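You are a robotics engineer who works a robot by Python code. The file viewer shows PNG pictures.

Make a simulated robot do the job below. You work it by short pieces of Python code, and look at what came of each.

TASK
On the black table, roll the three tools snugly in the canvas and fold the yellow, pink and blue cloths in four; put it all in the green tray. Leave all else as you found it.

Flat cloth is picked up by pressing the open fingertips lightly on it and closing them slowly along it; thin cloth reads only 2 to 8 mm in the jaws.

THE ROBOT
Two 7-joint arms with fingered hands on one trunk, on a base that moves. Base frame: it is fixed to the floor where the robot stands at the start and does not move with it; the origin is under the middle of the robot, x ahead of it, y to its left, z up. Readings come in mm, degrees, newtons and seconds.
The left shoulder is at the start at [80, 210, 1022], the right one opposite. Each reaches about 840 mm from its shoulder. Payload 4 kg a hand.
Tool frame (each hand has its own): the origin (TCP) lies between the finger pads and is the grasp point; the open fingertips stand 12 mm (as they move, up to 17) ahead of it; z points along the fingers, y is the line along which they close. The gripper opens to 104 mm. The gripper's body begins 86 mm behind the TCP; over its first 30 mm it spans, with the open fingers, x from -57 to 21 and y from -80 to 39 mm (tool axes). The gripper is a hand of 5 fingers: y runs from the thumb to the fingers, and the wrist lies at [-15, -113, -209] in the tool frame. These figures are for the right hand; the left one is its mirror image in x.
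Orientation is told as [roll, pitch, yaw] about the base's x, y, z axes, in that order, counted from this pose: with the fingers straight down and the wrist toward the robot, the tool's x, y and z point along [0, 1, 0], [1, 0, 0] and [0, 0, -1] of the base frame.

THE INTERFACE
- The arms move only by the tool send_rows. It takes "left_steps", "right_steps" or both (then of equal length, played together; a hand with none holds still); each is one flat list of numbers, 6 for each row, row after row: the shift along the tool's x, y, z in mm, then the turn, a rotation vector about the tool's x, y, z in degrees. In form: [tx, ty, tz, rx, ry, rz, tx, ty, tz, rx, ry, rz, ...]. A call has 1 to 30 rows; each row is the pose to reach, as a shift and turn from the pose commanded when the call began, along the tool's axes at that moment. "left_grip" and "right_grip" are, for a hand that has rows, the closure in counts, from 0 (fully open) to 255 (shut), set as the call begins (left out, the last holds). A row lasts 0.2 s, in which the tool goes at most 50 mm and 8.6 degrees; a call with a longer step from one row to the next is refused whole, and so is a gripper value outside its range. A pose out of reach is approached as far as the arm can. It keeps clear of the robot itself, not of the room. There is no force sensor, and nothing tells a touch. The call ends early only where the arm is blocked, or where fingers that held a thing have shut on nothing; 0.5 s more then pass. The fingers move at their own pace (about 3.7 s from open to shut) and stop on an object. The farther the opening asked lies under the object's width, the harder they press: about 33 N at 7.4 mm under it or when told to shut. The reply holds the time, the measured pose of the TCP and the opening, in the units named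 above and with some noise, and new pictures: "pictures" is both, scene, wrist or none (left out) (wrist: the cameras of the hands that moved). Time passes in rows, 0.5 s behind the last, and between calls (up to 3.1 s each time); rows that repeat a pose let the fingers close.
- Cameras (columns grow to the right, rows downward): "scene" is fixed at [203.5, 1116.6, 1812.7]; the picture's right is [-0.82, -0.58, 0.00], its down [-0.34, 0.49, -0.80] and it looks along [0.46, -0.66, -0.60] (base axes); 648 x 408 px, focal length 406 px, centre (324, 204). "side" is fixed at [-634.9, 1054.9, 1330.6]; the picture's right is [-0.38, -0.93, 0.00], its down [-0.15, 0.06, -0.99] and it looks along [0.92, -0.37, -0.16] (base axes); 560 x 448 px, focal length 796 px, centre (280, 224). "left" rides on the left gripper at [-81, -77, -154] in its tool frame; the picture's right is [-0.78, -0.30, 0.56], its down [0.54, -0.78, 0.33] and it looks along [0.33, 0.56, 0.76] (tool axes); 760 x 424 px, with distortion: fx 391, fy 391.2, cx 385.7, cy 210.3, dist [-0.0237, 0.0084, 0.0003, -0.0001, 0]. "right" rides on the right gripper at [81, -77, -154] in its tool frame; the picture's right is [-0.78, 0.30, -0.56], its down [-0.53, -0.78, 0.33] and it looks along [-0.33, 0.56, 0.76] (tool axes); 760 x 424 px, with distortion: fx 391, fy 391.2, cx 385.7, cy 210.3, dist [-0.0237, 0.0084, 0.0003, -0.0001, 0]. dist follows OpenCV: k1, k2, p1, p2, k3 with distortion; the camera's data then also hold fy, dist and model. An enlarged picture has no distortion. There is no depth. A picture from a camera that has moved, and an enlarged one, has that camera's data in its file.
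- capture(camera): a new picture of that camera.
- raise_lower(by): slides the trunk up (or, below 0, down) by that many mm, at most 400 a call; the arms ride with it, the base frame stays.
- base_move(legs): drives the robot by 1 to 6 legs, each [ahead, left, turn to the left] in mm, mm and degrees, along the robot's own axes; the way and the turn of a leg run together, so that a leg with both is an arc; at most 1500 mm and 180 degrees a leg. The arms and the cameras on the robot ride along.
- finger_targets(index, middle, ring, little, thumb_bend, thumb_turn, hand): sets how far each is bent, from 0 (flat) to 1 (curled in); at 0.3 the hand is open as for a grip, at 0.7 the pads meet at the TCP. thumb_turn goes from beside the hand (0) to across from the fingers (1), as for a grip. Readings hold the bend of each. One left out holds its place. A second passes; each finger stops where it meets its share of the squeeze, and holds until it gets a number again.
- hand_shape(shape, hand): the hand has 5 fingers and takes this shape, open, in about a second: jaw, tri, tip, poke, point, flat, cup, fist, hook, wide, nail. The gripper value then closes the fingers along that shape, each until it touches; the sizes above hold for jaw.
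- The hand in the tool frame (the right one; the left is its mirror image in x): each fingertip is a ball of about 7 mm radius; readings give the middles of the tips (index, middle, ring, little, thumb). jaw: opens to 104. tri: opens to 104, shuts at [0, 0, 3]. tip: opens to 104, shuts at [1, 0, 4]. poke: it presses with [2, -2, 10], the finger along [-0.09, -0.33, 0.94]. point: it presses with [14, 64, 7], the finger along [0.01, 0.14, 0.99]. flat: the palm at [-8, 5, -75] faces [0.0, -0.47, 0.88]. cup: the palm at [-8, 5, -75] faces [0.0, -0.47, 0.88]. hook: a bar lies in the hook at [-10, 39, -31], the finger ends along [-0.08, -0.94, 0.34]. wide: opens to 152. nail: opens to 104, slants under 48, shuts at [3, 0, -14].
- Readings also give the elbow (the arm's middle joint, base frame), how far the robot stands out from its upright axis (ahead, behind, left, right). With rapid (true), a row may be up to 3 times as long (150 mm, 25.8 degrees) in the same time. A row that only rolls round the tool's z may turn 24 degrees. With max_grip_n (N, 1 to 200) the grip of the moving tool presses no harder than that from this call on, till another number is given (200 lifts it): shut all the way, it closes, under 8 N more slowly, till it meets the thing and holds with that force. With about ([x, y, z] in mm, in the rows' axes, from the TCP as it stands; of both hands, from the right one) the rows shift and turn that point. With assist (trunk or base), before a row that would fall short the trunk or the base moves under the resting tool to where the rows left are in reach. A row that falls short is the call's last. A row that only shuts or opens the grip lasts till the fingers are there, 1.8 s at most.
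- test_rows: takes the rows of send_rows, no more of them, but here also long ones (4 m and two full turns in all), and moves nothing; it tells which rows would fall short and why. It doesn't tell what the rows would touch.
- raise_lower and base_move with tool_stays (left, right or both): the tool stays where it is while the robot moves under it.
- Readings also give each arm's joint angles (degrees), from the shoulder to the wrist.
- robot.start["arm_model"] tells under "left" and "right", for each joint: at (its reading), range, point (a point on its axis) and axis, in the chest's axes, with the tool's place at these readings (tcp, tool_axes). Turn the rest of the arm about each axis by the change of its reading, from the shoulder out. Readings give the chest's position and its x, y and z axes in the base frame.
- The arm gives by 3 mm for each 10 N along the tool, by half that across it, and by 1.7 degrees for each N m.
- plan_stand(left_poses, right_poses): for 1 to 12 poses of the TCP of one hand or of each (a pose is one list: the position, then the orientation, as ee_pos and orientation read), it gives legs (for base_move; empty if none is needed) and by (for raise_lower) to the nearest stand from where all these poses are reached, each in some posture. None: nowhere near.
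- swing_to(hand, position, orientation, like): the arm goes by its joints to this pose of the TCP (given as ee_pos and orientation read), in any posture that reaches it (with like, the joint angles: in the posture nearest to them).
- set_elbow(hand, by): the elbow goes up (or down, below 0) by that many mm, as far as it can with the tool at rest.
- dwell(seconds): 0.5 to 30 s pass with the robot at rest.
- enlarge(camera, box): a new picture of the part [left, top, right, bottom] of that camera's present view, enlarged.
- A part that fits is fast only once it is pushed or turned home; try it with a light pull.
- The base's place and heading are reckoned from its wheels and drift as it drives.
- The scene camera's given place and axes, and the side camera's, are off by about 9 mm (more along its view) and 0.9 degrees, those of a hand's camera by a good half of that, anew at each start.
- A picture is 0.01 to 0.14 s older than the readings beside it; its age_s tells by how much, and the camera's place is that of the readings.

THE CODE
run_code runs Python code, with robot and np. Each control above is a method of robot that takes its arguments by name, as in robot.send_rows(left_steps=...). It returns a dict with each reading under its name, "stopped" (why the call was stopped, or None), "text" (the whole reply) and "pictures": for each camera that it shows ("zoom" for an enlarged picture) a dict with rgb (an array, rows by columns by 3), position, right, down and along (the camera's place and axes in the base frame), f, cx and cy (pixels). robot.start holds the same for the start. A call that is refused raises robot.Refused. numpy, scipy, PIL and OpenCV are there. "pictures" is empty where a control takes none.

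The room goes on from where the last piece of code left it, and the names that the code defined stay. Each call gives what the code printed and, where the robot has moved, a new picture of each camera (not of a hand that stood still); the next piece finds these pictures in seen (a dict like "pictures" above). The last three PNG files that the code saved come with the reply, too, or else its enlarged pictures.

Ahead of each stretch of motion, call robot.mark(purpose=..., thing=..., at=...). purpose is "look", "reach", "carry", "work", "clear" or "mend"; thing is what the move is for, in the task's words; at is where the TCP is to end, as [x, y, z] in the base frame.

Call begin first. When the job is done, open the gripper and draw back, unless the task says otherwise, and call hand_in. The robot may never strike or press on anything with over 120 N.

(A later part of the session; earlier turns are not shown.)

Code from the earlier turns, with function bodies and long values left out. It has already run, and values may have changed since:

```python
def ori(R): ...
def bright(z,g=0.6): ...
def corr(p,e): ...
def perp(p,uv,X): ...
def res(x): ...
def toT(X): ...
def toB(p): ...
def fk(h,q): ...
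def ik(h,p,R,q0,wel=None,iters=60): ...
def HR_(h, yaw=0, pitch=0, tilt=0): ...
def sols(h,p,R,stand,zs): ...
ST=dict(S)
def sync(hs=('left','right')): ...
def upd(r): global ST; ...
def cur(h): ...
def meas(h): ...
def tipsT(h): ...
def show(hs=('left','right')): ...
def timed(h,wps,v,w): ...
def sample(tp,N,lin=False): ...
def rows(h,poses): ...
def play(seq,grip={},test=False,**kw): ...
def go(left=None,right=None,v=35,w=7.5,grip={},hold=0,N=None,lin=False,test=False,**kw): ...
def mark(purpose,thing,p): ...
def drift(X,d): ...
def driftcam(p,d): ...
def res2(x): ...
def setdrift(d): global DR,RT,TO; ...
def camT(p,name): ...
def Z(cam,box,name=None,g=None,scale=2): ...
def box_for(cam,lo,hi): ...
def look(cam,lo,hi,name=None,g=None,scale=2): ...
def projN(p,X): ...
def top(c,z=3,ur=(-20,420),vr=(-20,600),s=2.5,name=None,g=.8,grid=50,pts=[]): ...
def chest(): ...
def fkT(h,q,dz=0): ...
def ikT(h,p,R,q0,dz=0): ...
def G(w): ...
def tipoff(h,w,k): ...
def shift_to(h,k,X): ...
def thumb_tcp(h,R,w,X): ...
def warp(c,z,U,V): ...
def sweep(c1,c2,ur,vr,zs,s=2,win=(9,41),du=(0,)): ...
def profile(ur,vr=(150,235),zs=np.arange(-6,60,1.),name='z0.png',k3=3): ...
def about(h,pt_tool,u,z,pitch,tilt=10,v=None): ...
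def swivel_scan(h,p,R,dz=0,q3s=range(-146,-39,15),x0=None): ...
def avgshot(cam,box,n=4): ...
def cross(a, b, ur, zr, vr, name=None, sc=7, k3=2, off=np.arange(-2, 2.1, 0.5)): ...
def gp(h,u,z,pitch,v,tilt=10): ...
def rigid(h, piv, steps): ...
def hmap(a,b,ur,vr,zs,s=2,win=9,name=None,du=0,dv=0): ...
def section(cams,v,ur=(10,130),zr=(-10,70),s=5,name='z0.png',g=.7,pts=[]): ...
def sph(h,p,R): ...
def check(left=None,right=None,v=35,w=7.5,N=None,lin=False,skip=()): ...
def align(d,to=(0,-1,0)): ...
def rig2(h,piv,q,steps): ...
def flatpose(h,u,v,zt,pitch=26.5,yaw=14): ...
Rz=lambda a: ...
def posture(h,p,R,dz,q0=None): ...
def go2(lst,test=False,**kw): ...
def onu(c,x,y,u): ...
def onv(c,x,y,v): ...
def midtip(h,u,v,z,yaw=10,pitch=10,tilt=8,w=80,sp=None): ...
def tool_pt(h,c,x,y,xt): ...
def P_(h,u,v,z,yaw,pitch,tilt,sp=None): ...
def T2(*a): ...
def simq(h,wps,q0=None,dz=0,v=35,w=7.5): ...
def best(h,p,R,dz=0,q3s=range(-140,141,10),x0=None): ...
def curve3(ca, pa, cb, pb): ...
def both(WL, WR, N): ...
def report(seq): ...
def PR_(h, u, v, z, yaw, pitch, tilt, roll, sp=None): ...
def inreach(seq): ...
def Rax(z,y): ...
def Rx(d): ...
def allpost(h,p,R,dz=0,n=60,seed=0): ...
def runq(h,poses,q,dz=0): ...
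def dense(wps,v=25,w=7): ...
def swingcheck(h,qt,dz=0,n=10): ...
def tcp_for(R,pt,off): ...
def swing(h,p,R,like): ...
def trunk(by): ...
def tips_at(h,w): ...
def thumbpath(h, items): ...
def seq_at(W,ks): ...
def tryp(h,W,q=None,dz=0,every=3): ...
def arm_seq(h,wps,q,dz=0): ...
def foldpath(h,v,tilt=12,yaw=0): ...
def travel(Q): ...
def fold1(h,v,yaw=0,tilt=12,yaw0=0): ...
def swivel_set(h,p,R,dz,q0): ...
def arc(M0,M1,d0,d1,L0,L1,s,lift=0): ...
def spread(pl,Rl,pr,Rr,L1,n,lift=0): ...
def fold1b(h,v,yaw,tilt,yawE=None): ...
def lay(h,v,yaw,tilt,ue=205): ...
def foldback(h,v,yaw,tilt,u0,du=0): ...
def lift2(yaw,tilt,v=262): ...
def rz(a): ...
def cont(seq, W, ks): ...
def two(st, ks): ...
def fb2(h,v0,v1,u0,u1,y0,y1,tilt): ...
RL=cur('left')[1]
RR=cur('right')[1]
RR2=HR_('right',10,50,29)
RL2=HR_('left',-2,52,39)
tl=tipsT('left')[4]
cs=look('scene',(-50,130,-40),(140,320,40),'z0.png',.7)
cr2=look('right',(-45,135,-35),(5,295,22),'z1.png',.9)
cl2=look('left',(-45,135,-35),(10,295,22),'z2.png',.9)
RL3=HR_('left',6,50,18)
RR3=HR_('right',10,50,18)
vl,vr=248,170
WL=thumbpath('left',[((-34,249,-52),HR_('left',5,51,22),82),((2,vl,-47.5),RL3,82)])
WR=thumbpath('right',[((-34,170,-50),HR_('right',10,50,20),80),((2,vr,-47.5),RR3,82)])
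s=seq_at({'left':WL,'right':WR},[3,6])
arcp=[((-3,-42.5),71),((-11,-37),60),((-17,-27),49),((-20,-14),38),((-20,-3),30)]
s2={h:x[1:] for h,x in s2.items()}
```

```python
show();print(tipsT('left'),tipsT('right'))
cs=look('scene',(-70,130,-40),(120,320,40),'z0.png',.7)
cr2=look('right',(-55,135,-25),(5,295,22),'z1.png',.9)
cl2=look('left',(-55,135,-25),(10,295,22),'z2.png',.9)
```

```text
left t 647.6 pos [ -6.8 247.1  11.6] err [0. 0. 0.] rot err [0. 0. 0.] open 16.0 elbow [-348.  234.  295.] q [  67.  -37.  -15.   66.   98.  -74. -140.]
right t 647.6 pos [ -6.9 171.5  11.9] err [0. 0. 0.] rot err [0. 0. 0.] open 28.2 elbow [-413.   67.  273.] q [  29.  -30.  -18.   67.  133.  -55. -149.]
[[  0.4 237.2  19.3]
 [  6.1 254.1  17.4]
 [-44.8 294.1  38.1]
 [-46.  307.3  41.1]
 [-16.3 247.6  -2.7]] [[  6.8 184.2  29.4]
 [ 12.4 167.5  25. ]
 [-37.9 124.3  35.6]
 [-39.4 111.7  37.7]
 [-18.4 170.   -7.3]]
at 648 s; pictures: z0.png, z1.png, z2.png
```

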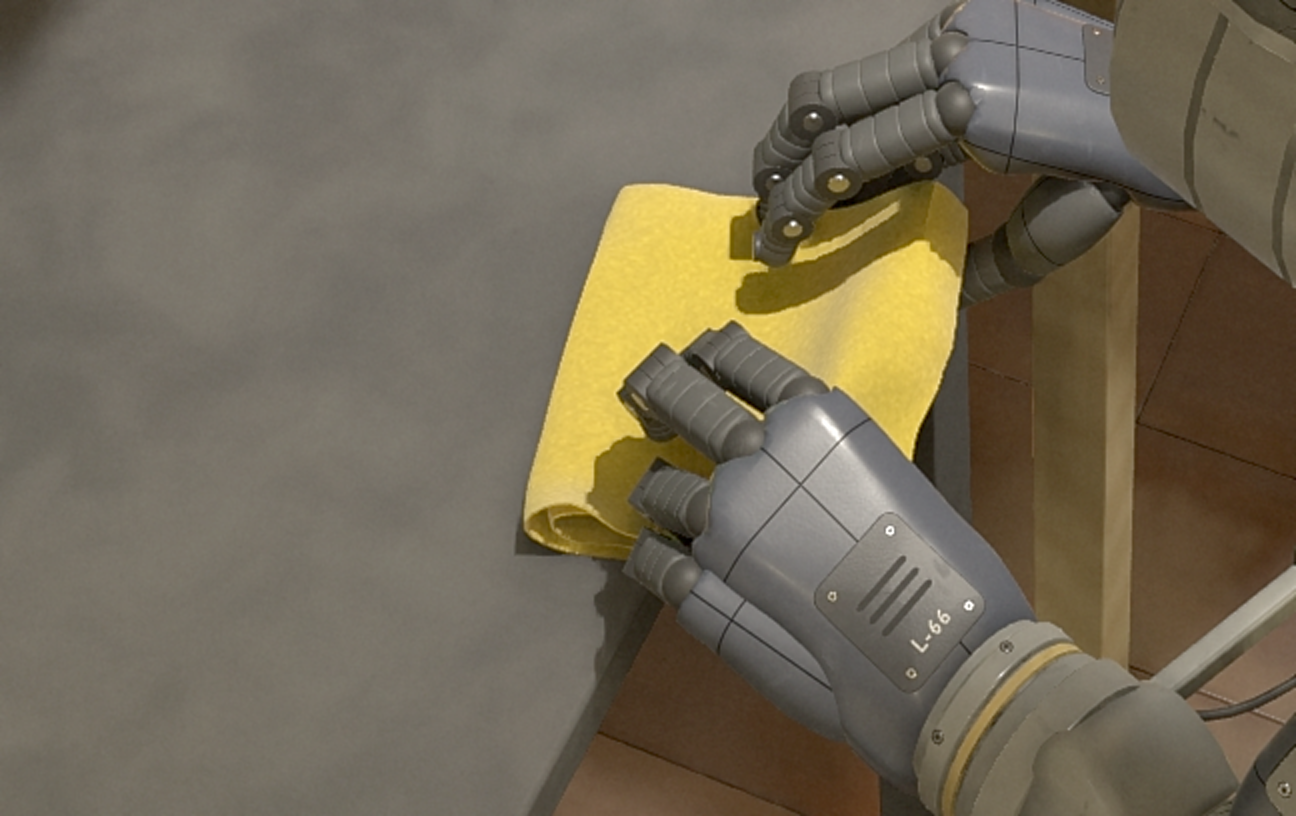

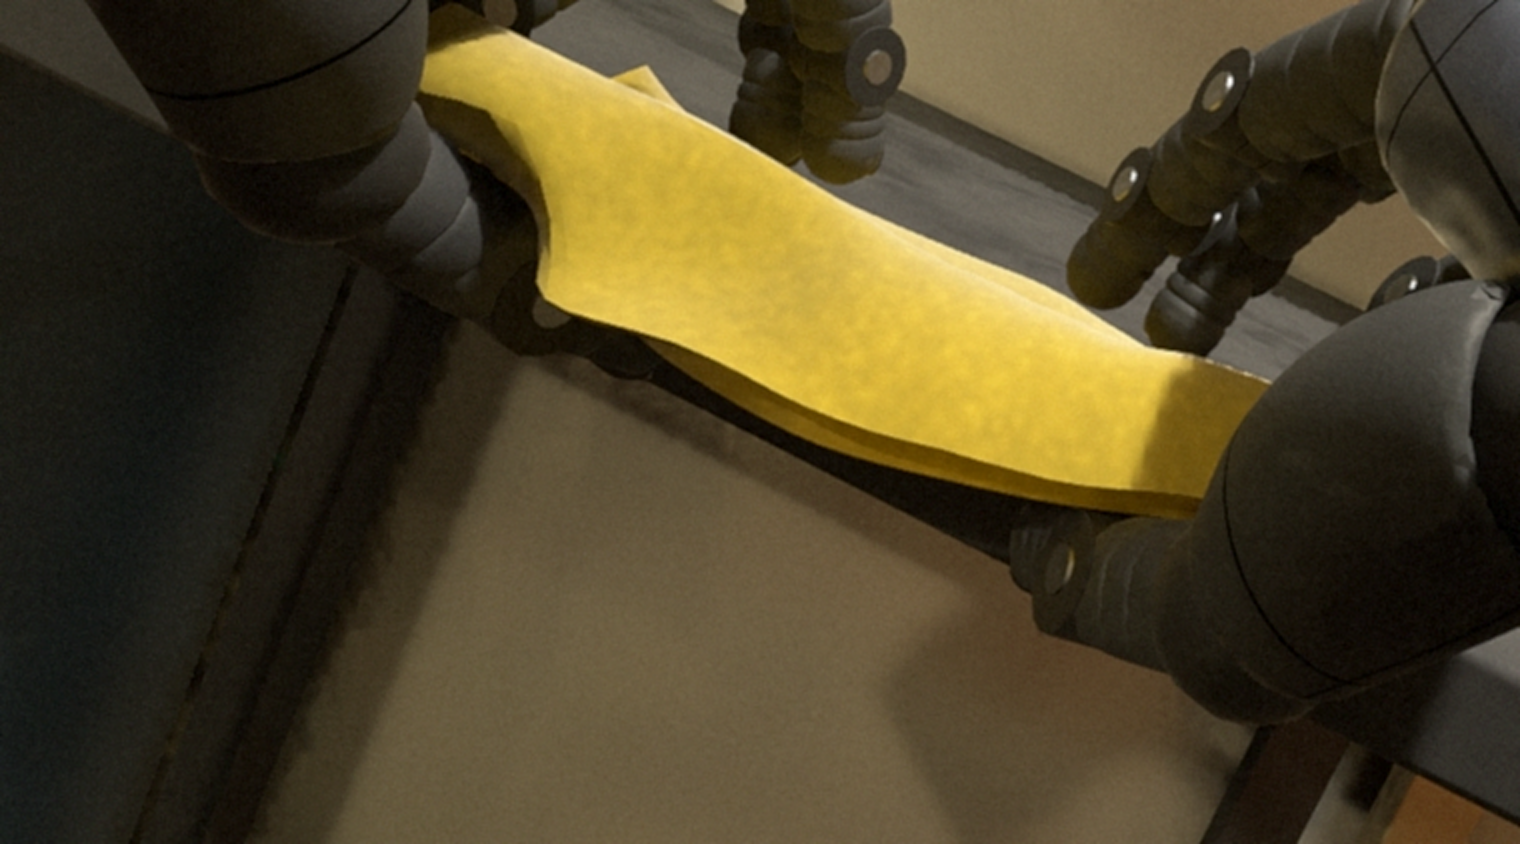

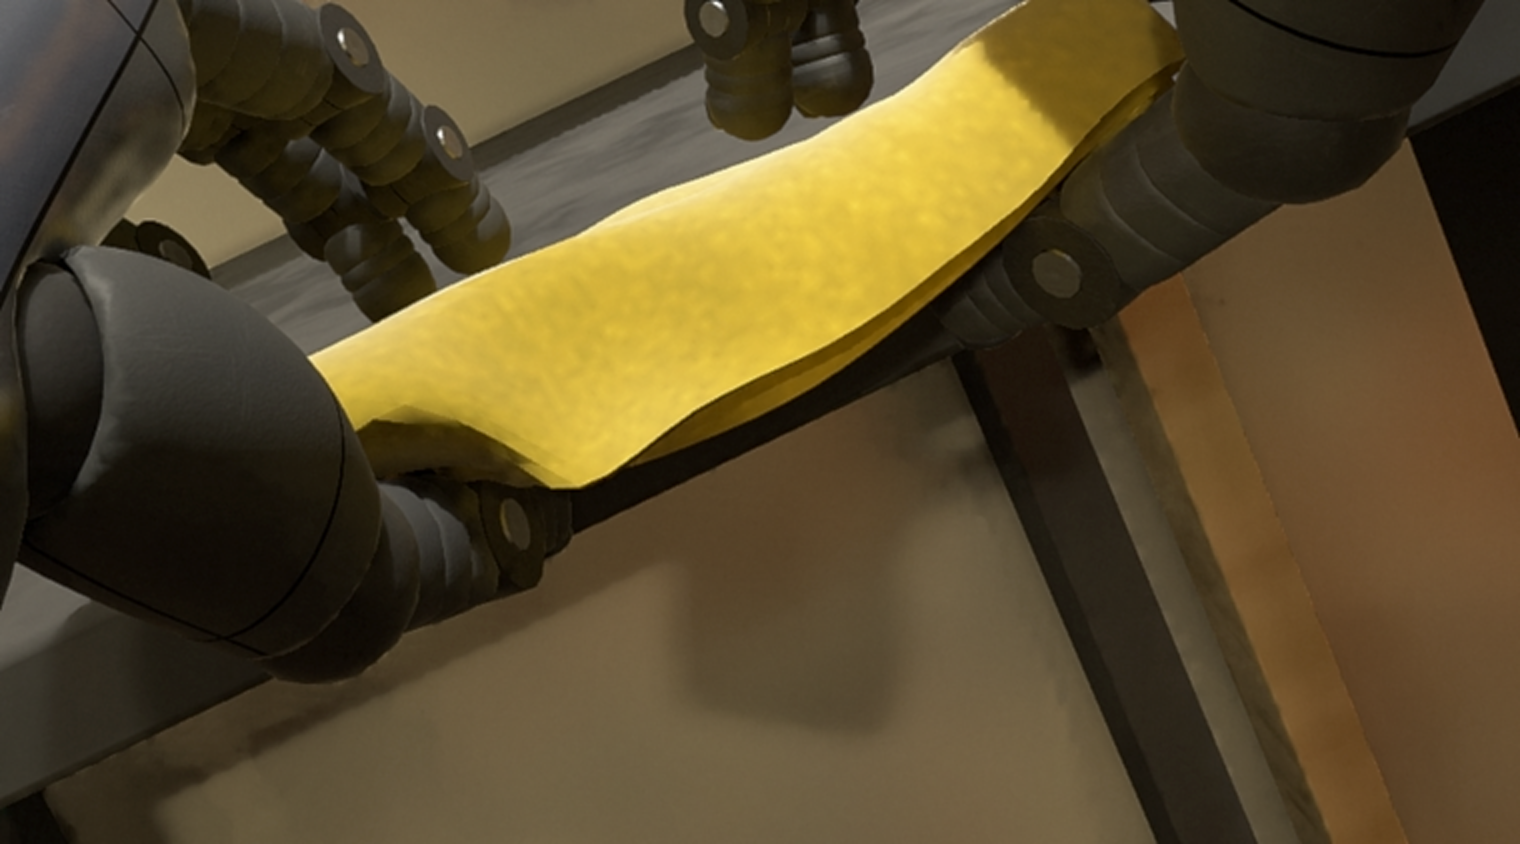

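```python
W={'left':thumbpath('left',[((-18,248,3),RL3,0),((-18,248,3),RL3,0)]),'right':thumbpath('right',[((-19,170,1),RR3,6),((-18,170,3),RR3,0)])}
s=seq_at(W,[4,7]);print(inreach(s))
mark('reach','yellow cloth',s['left'][-1][0]);play(s,{'left':255,'right':255},max_grip_n=20)
show();print(tipsT('left'),tipsT('right'))
pl,pr=cur('left')[0],cur('right')[0];print(np.linalg.norm(pl-pr))
st=[(P_('left',-14,pl[1],55,8,44,22),P_('right',-14,pr[1],55,9,44,22)),(P_('left',-5,pl[1]-8,130,10,26,30),P_('right',-5,pr[1]-8,130,8,26,26))]
s=two(st,[3,8]);report(s)
if inreach(s):
    mark('carry','yellow cloth',st[-1][0][0]);play(s)
show()
cd=look('side',(-70,130,20),(40,300,190),'z0.png',.8)
cr2=look('right',(-65,135,60),(25,295,180),'z1.png',.9)
cl2=look('left',(-65,125,60),(25,285,180),'z2.png',.9)
```

```text
True
left t 650.0 pos [-15.1 248.5  11.5] err [-0.1 -0.1  0.5] rot err [-0.1 -0.2 -0.1] open 0.0 elbow [-346.  230.  298.] q [  68.  -38.  -13.   66.   96.  -76. -140.]
right t 650.0 pos [-14.7 169.7  11.6] err [0.2 0.1 0.6] rot err [ 0.1 -0.2  0.1] open 0.0 elbow [-417.   68.  276.] q [  28.  -31.  -16.   67.  133.  -56. -149.]
[[-13.4 238.2  13. ]
 [ -4.7 253.3  12.2]
 [-49.  293.2  34.4]
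 [-50.8 305.7  36.2]
 [-18.7 247.8  -1.4]] [[-16.3 181.   13.1]
 [ -4.4 165.3  11.6]
 [-49.3 121.9  37.5]
 [-48.8 108.   38.1]
 [-18.3 170.4  -0.9]]
79.01247749884446
rows 8 span 79 79 {'hands': (31, 0, (0, 0)), 'ltable': (43, 0, 8), 'rtable': (42, 0, 8)}
left t 652.5 pos [ -4.1 239.8 130. ] err [ 0.9 -0.8  0. ] rot err [0.1 0.3 0.3] open 0.0 elbow [-343.  177.  352.] q [ 74. -52. -26. 111.  51. -75. -84.]
right t 652.5 pos [ -3.6 160.8 129.5] err [ 1.4 -0.8 -0.5] rot err [-0.1 -0.1  0.1] open 0.0 elbow [-372. -182.  304.] q [-59. -40.  14. 113. 127.  16. -88.]
at 653 s; pictures: scene, right, left, side, z0.png, z1.png, z2.png
```

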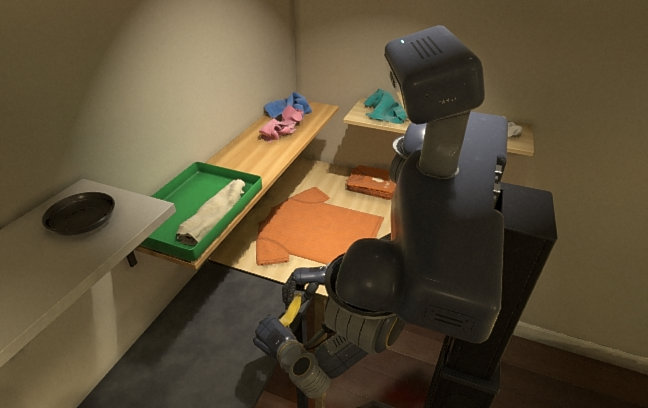

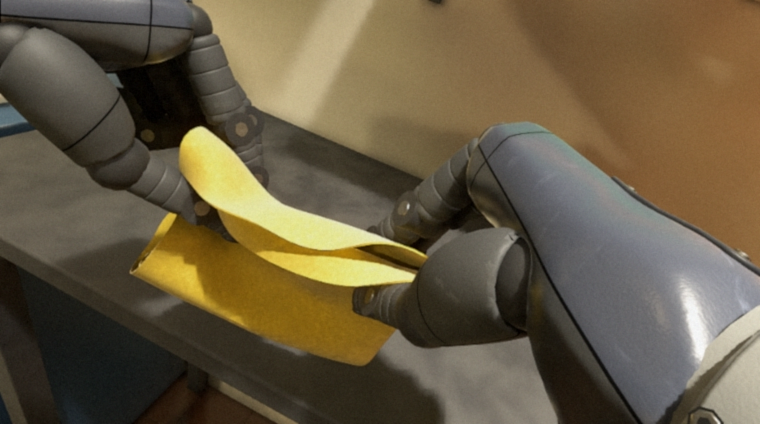

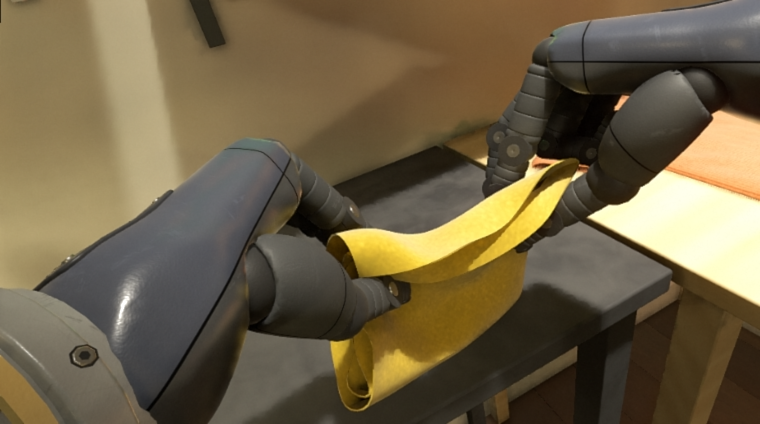

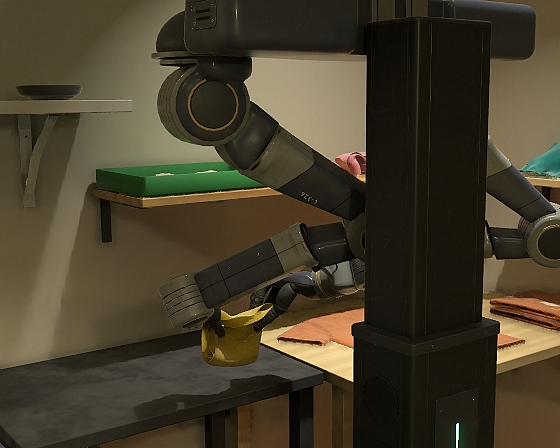

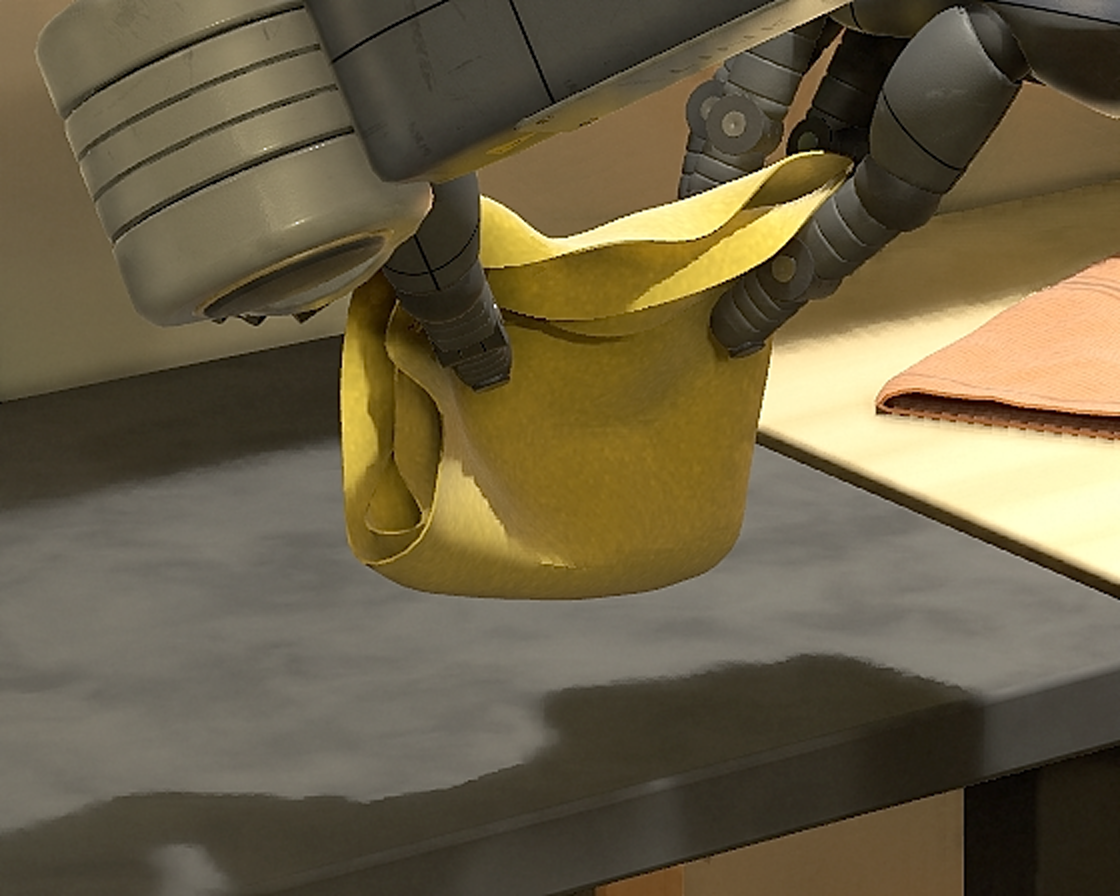

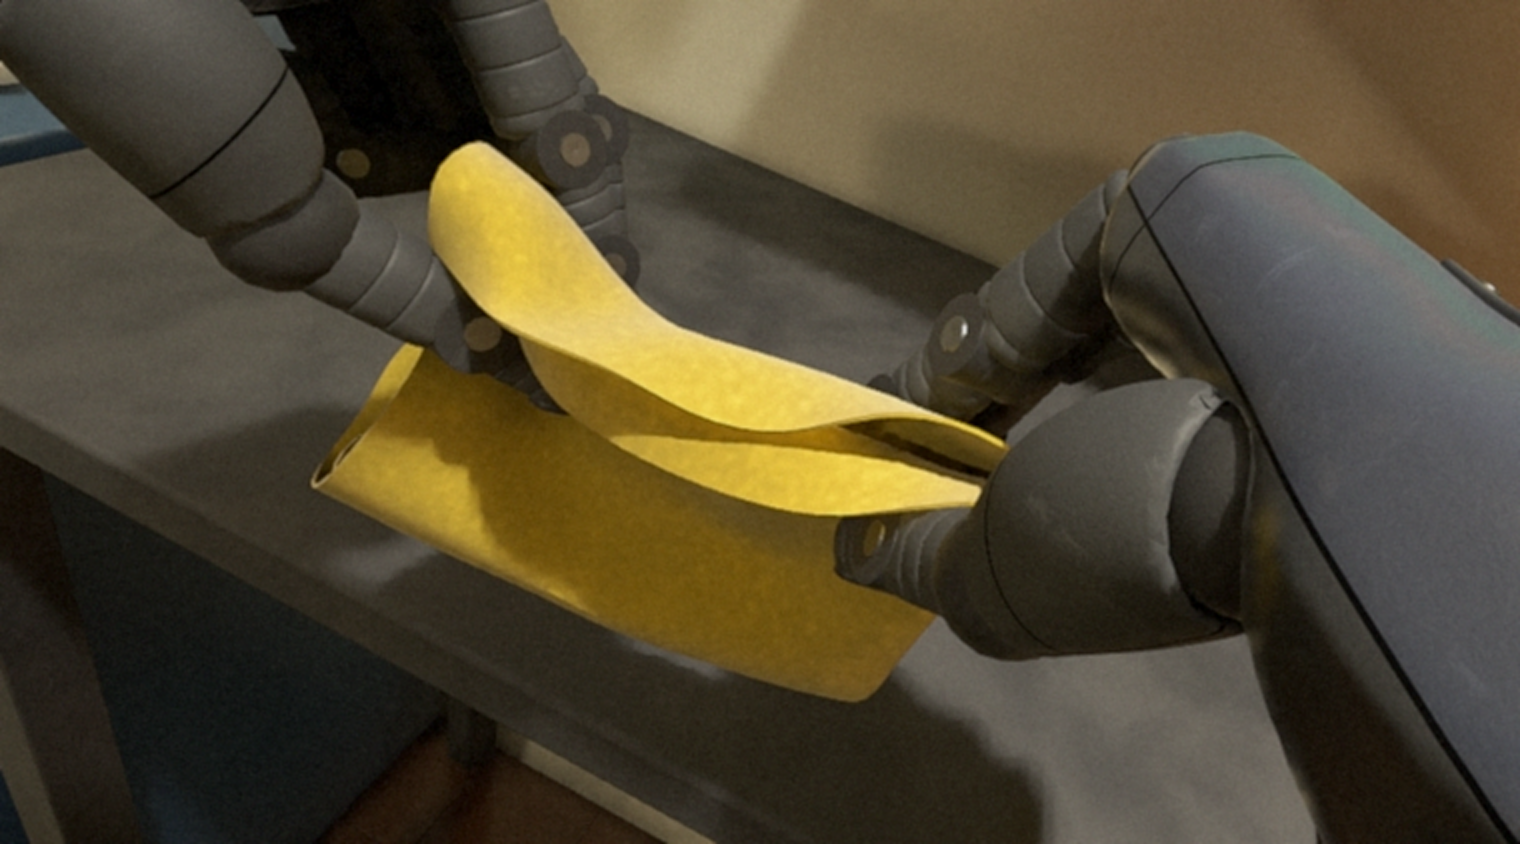

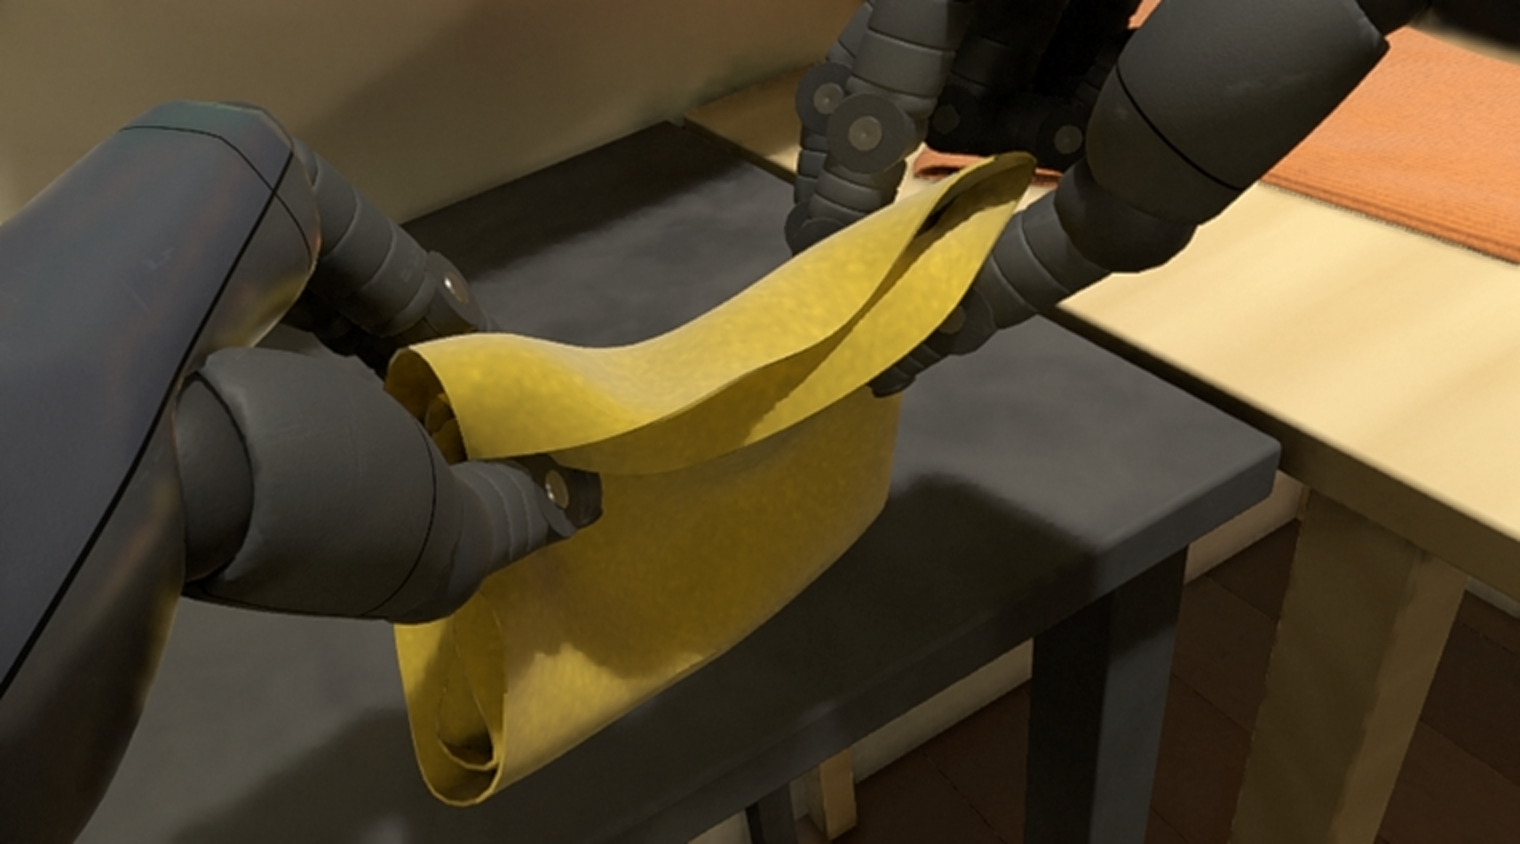

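```python
def elb(h,q,dz=0): return fkT(h,q,dz)[2][3].round()
q0L=np.array([68,-38,-13,66,96,-76,-140.]);q0R=np.array([28,-31,-16,67,133,-56,-149.])
for h,q in(('left',q0L),('right',q0R)):
    m=runq(h,s[h],q);print('model of last lift',h,m[:4],m[4][-1].round(),elb(h,m[4][-1]))
qL=np.array(ST['left_joint angles'],float);qR=np.array(ST['right_joint angles'],float)
for yaw,tilt,pit in ((4,40,40),(12,40,40),(12,32,40),(20,32,40),(20,40,34)):
    for h,q,v in(('left',qL,240),('right',qR,161)):
        W=[cur(h),P_(h,30,v,80,yaw,30,tilt),P_(h,28,v,22,yaw,pit,tilt),P_(h,-10,v,14,yaw,pit,tilt)]
        m,q2,Q=arm_seq(h,W,q);print(h,yaw,tilt,pit,m,q2,elb(h,q2))
```

```text
model of last lift left (18, np.float64(0.0), 87, 9) [ 62. -47. -25. 111.  56. -67. -77.] [-381.  208.  333.]
model of last lift right (26, np.float64(0.0), 78, 26) [ -51.  -38.   11.  113.  137.   13. -102.] [-392. -164.  298.]
left 4 40 40 (19, np.float64(0.0), 143, 9) [  81.  -33.  -18.   68.   72.  -85. -112.] [-299.  234.  281.]
right 4 40 40 (16, np.float64(0.0), 186, 14) [ -13.  -25.    2.   69.  148.  -46. -128.] [-404.  -42.  258.]
left 12 40 40 (21, np.float64(0.0), 144, 9) [  82.  -28.  -23.   67.   69.  -88. -109.] [-295.  256.  266.]
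right 12 40 40 (16, np.float64(0.0), 229, 15) [ -33.  -23.   15.   67.  148.  -47. -123.] [-378.  -79.  253.]
left 12 32 40 (19, np.float64(0.0), 140, 9) [  79.  -34.  -20.   72.   70.  -83. -114.] [-307.  232.  284.]
right 12 32 40 (17, np.float64(0.0), 200, 14) [ -20.  -26.    5.   73.  146.  -41. -130.] [-403.  -60.  261.]
left 20 32 40 (21, np.float64(0.0), 141, 9) [  80.  -29.  -24.   71.   67.  -86. -111.] [-301.  253.  269.]
right 20 32 40 (17, np.float64(0.0), 245, 13) [ -40.  -25.   18.   71.  146.  -42. -125.] [-376.  -98.  258.]
left 20 40 34 (21, np.float64(0.0), 145, 9) [ 82. -25. -30.  70.  63. -87. -99.] [-295.  271.  258.]
right 20 40 34 (20, np.float64(0.0), 276, 12) [ -54.  -25.   28.   70.  143.  -42. -110.] [-353. -120.  257.]
at 653 s; pictures: none, as the robot has not moved
```

```python
vl,vr=240,161
st=[(P_('left',48,vl,88,8,40,30),P_('right',48,vr,88,12,40,29)),(P_('left',44,vl,48,7,46,30),P_('right',44,vr,48,12,46,30)),(P_('left',27,vl,20,6,44,30),P_('right',27,vr,20,12,44,30))]
s=two(st,[4,6,9]);report(s)
if inreach(s):
    mark('mend','yellow cloth',st[-1][0][0]);play(s)
    cs=look('scene',(-50,130,-40),(140,320,40),'z0.png',.7)
    RL=cur('left')[1];tl=tipsT('left')[4];print(tl)
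    s=seq_at({'left':thumbpath('left',[(tl+[-1,0,0],RL,20),(tl+[-18,2,0],RL,32),(np.array([-14,tl[1]+4,6]),RL,32)])},[4,6,9])
    if inreach(s): play(s,{'left':G(36)})
show();print(tipsT('left'),tipsT('right'))
cs=look('scene',(-50,130,-40),(140,320,40),'z0.png',.7)
cr2=look('right',(-55,135,-15),(25,295,42),'z1.png',.9)
cl2=look('left',(-55,135,-15),(25,295,42),'z2.png',.9)
```

```text
rows 9 span 79 79 {'hands': (56, 0, (12, 12)), 'ltable': (26, 8, 8), 'rtable': (26, 8, 8)}
[ 22.6 237.4  14.4]
left t 657.7 pos [  1.6 241.4  24.5] err [ 0.1  0.1 -0. ] rot err [-0.1 -0.1  0. ] open 37.6 elbow [-311.  222.  295.] q [  78.  -37.  -18.   72.   78.  -80. -121.]
right t 657.7 pos [ 27.5 160.6  19.6] err [ 0.5 -0.4 -0.4] rot err [-0.1  0.1  0. ] open 0.0 elbow [-385.  -20.  248.] q [  -6.  -20.    1.   69.  136.  -45. -127.]
[[ 19.  230.7  43.2]
 [ 26.2 245.2  36.7]
 [-22.6 293.8  44.7]
 [-22.6 306.4  45.2]
 [-16.5 241.9   3.1]] [[ 27.9 170.8  22.7]
 [ 38.  158.2  18.1]
 [  5.2 100.3  49.1]
 [  9.9  88.1  45.8]
 [ 22.9 161.4  10.4]]
at 658 s; pictures: scene, right, left, side, z0.png, z1.png, z2.png
```

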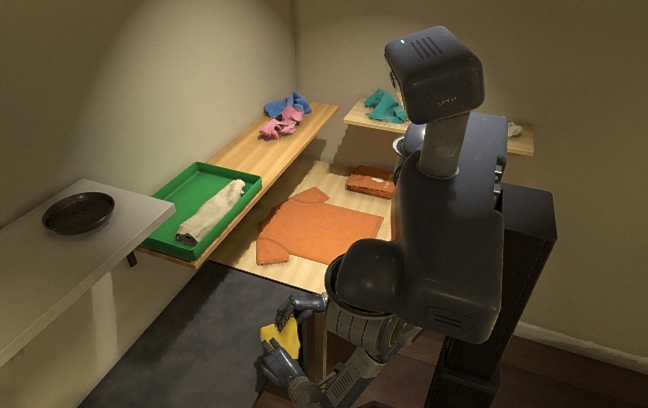

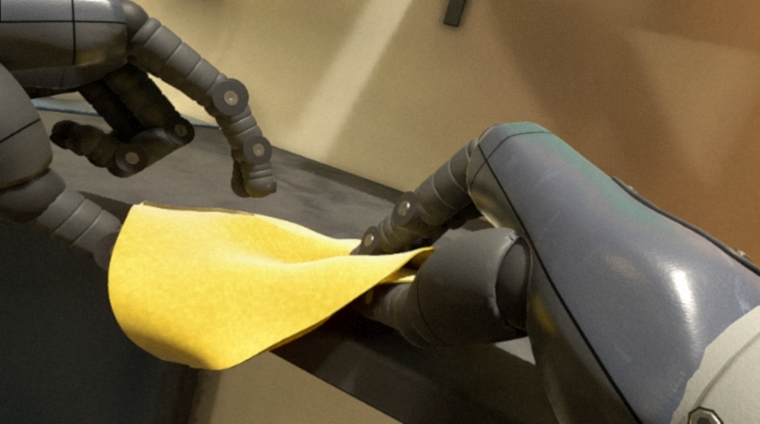

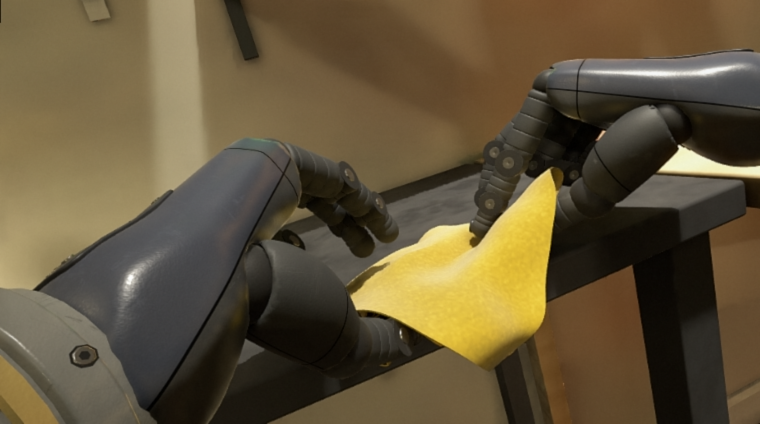

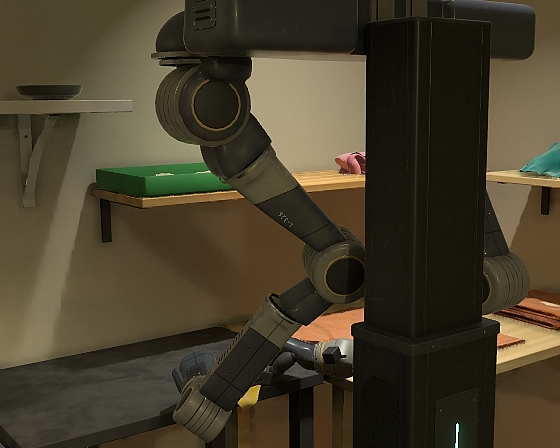

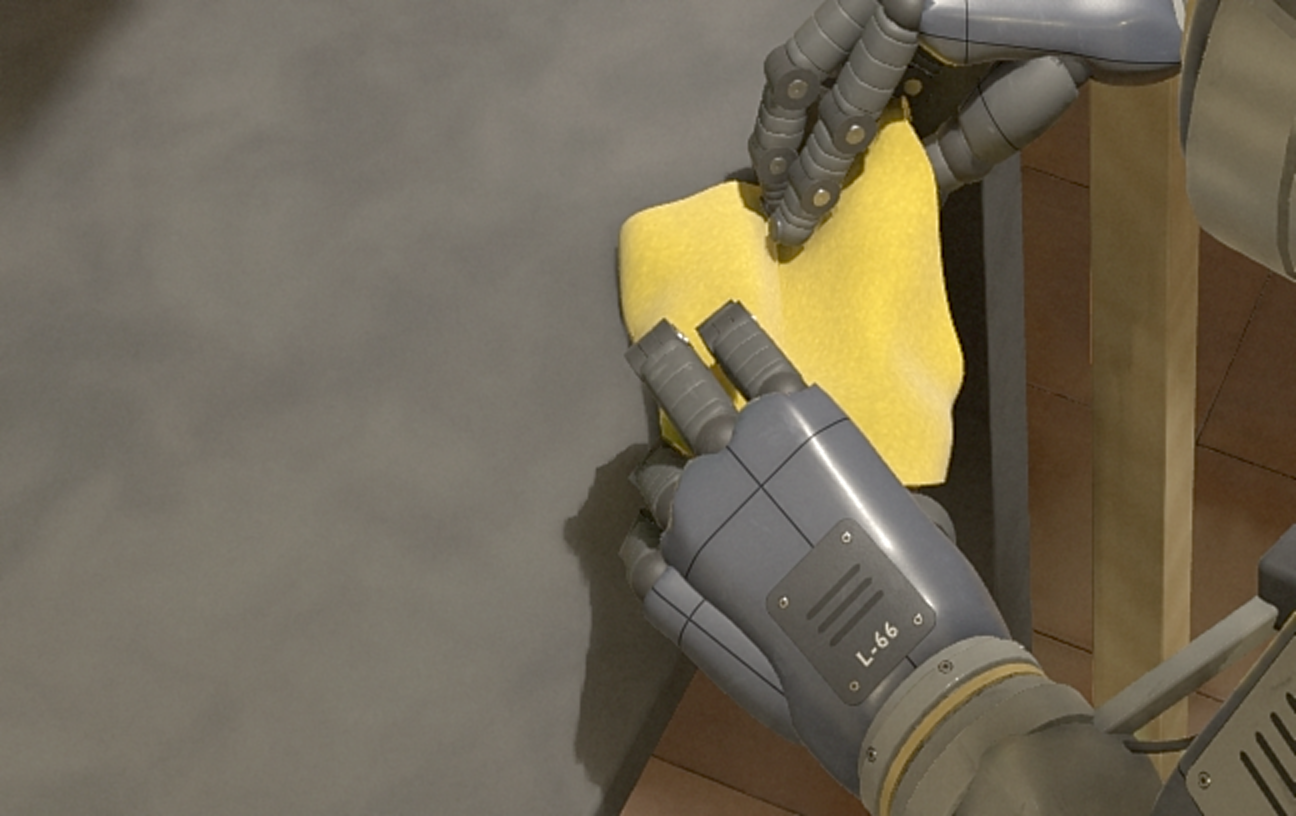

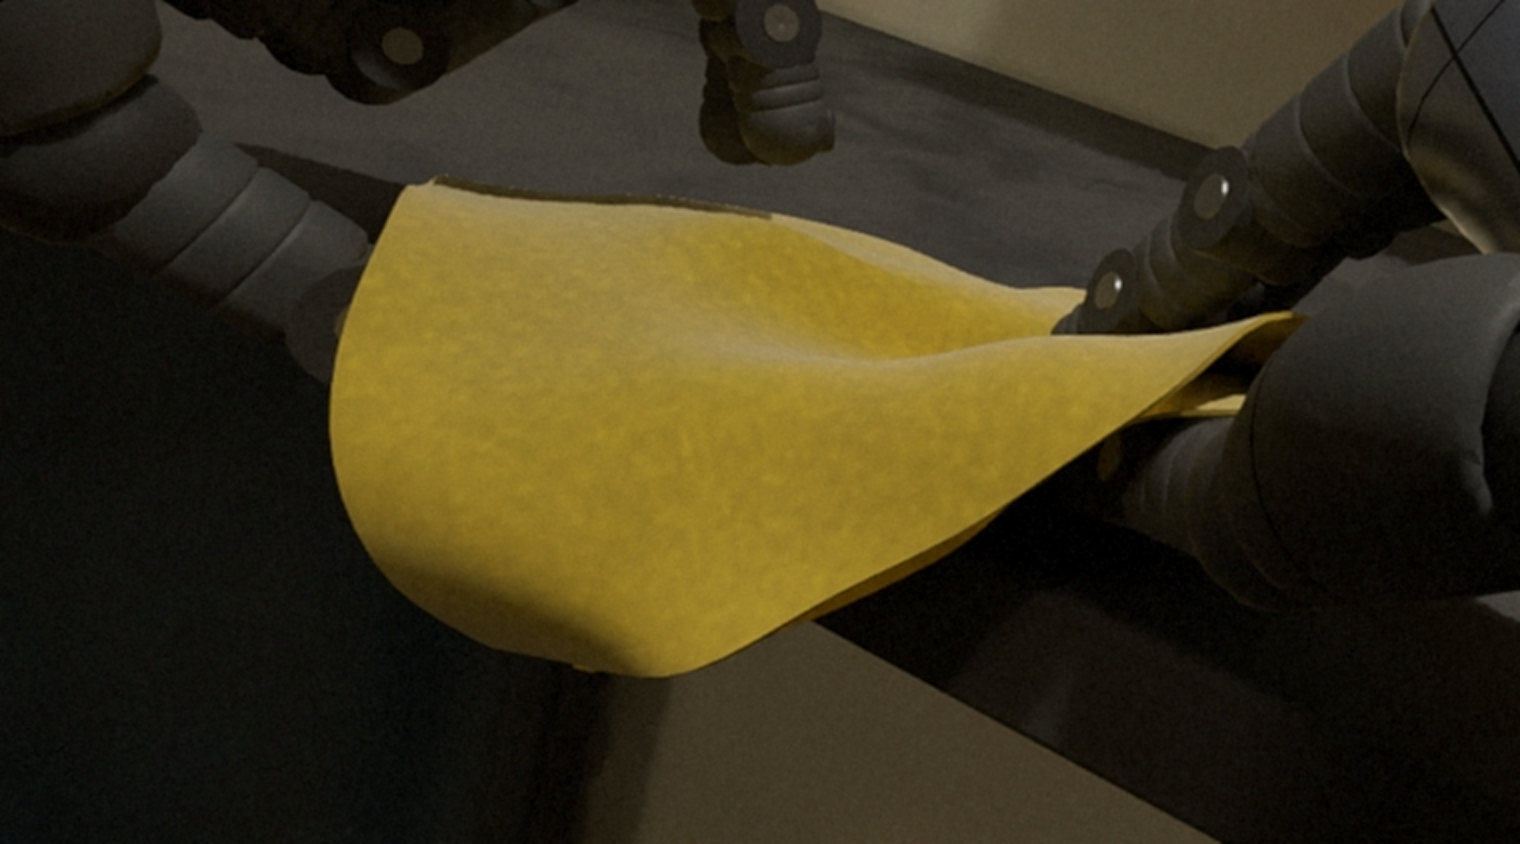

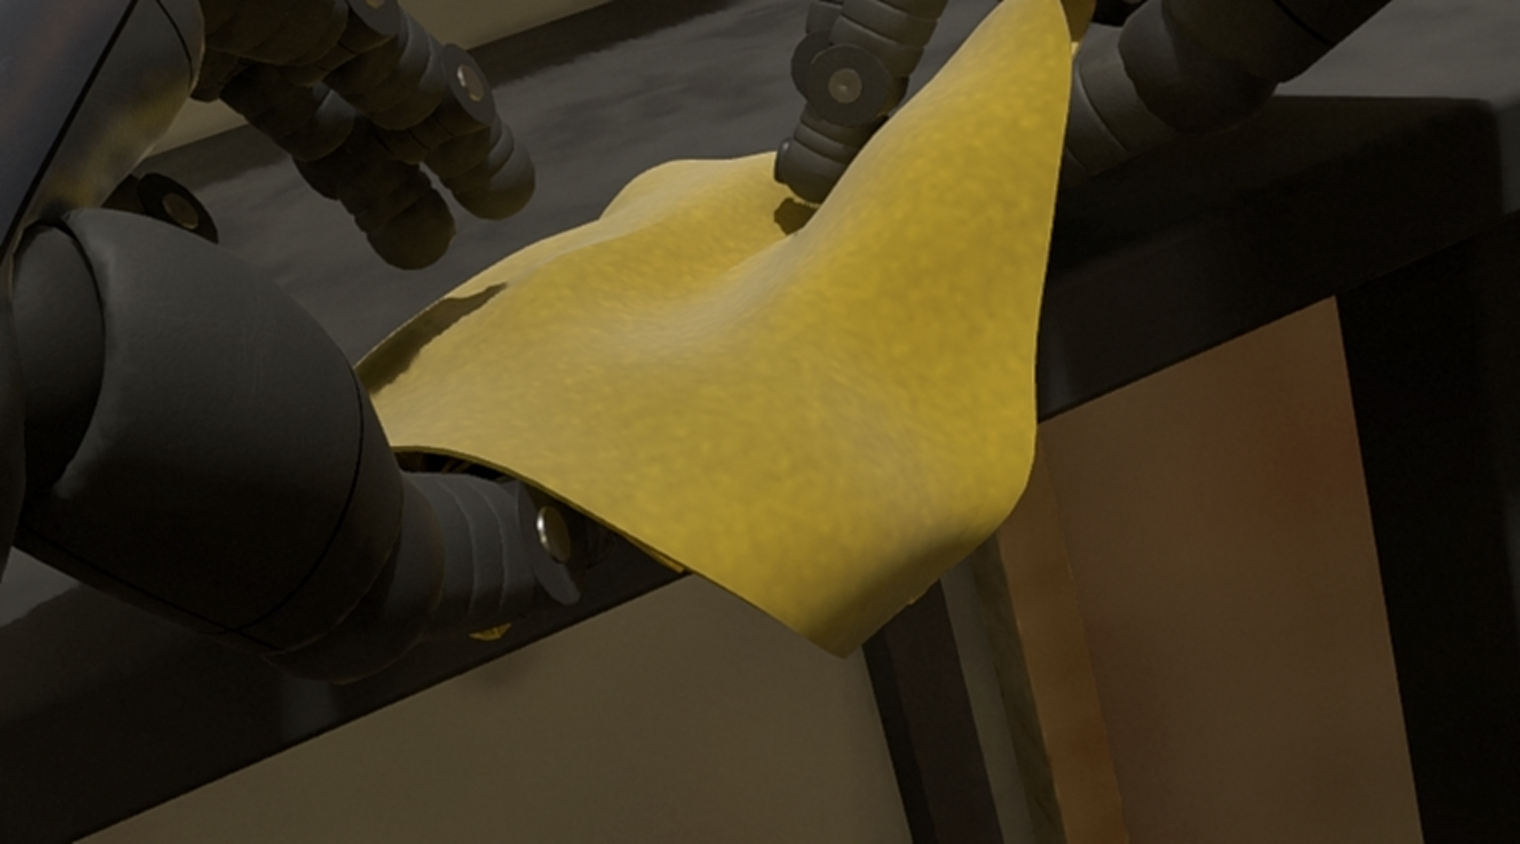

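```python
tl=tipsT('left')[4]
RL4=HR_('left',4,42,38)
s=seq_at({'left':thumbpath('left',[(tl+[-6,20,-6],RL,37),(np.array([-40,305,-8]),RL4,37)])},[2,6])
if inreach(s):
    mark('mend','yellow cloth',s['left'][-1][0]);play(s)
show()
cs=look('scene',(-70,110,-50),(130,300,40),'z0.png',.7)
cr2=look('right',(-75,135,-45),(25,275,42),'z1.png',.9)
cl2=look('left',(-65,135,-45),(85,275,42),'z2.png',.9)
```

```text
left t 659.7 pos [-21.5 305.8  11.5] err [0.3 0.2 0. ] rot err [0.1 0.1 0.1] open 36.6 elbow [-307.  271.  261.] q [  75.  -26.  -12.   67.   78.  -89. -111.]
right t 659.7 pos [ 27.5 161.   19.8] err [ 0.5  0.  -0.2] rot err [-0.1  0.1  0.1] open 0.0 elbow [-385.  -20.  248.] q [  -6.  -20.    1.   69.  136.  -45. -127.]
at 660 s; pictures: scene, left, side, z0.png, z1.png, z2.png
```

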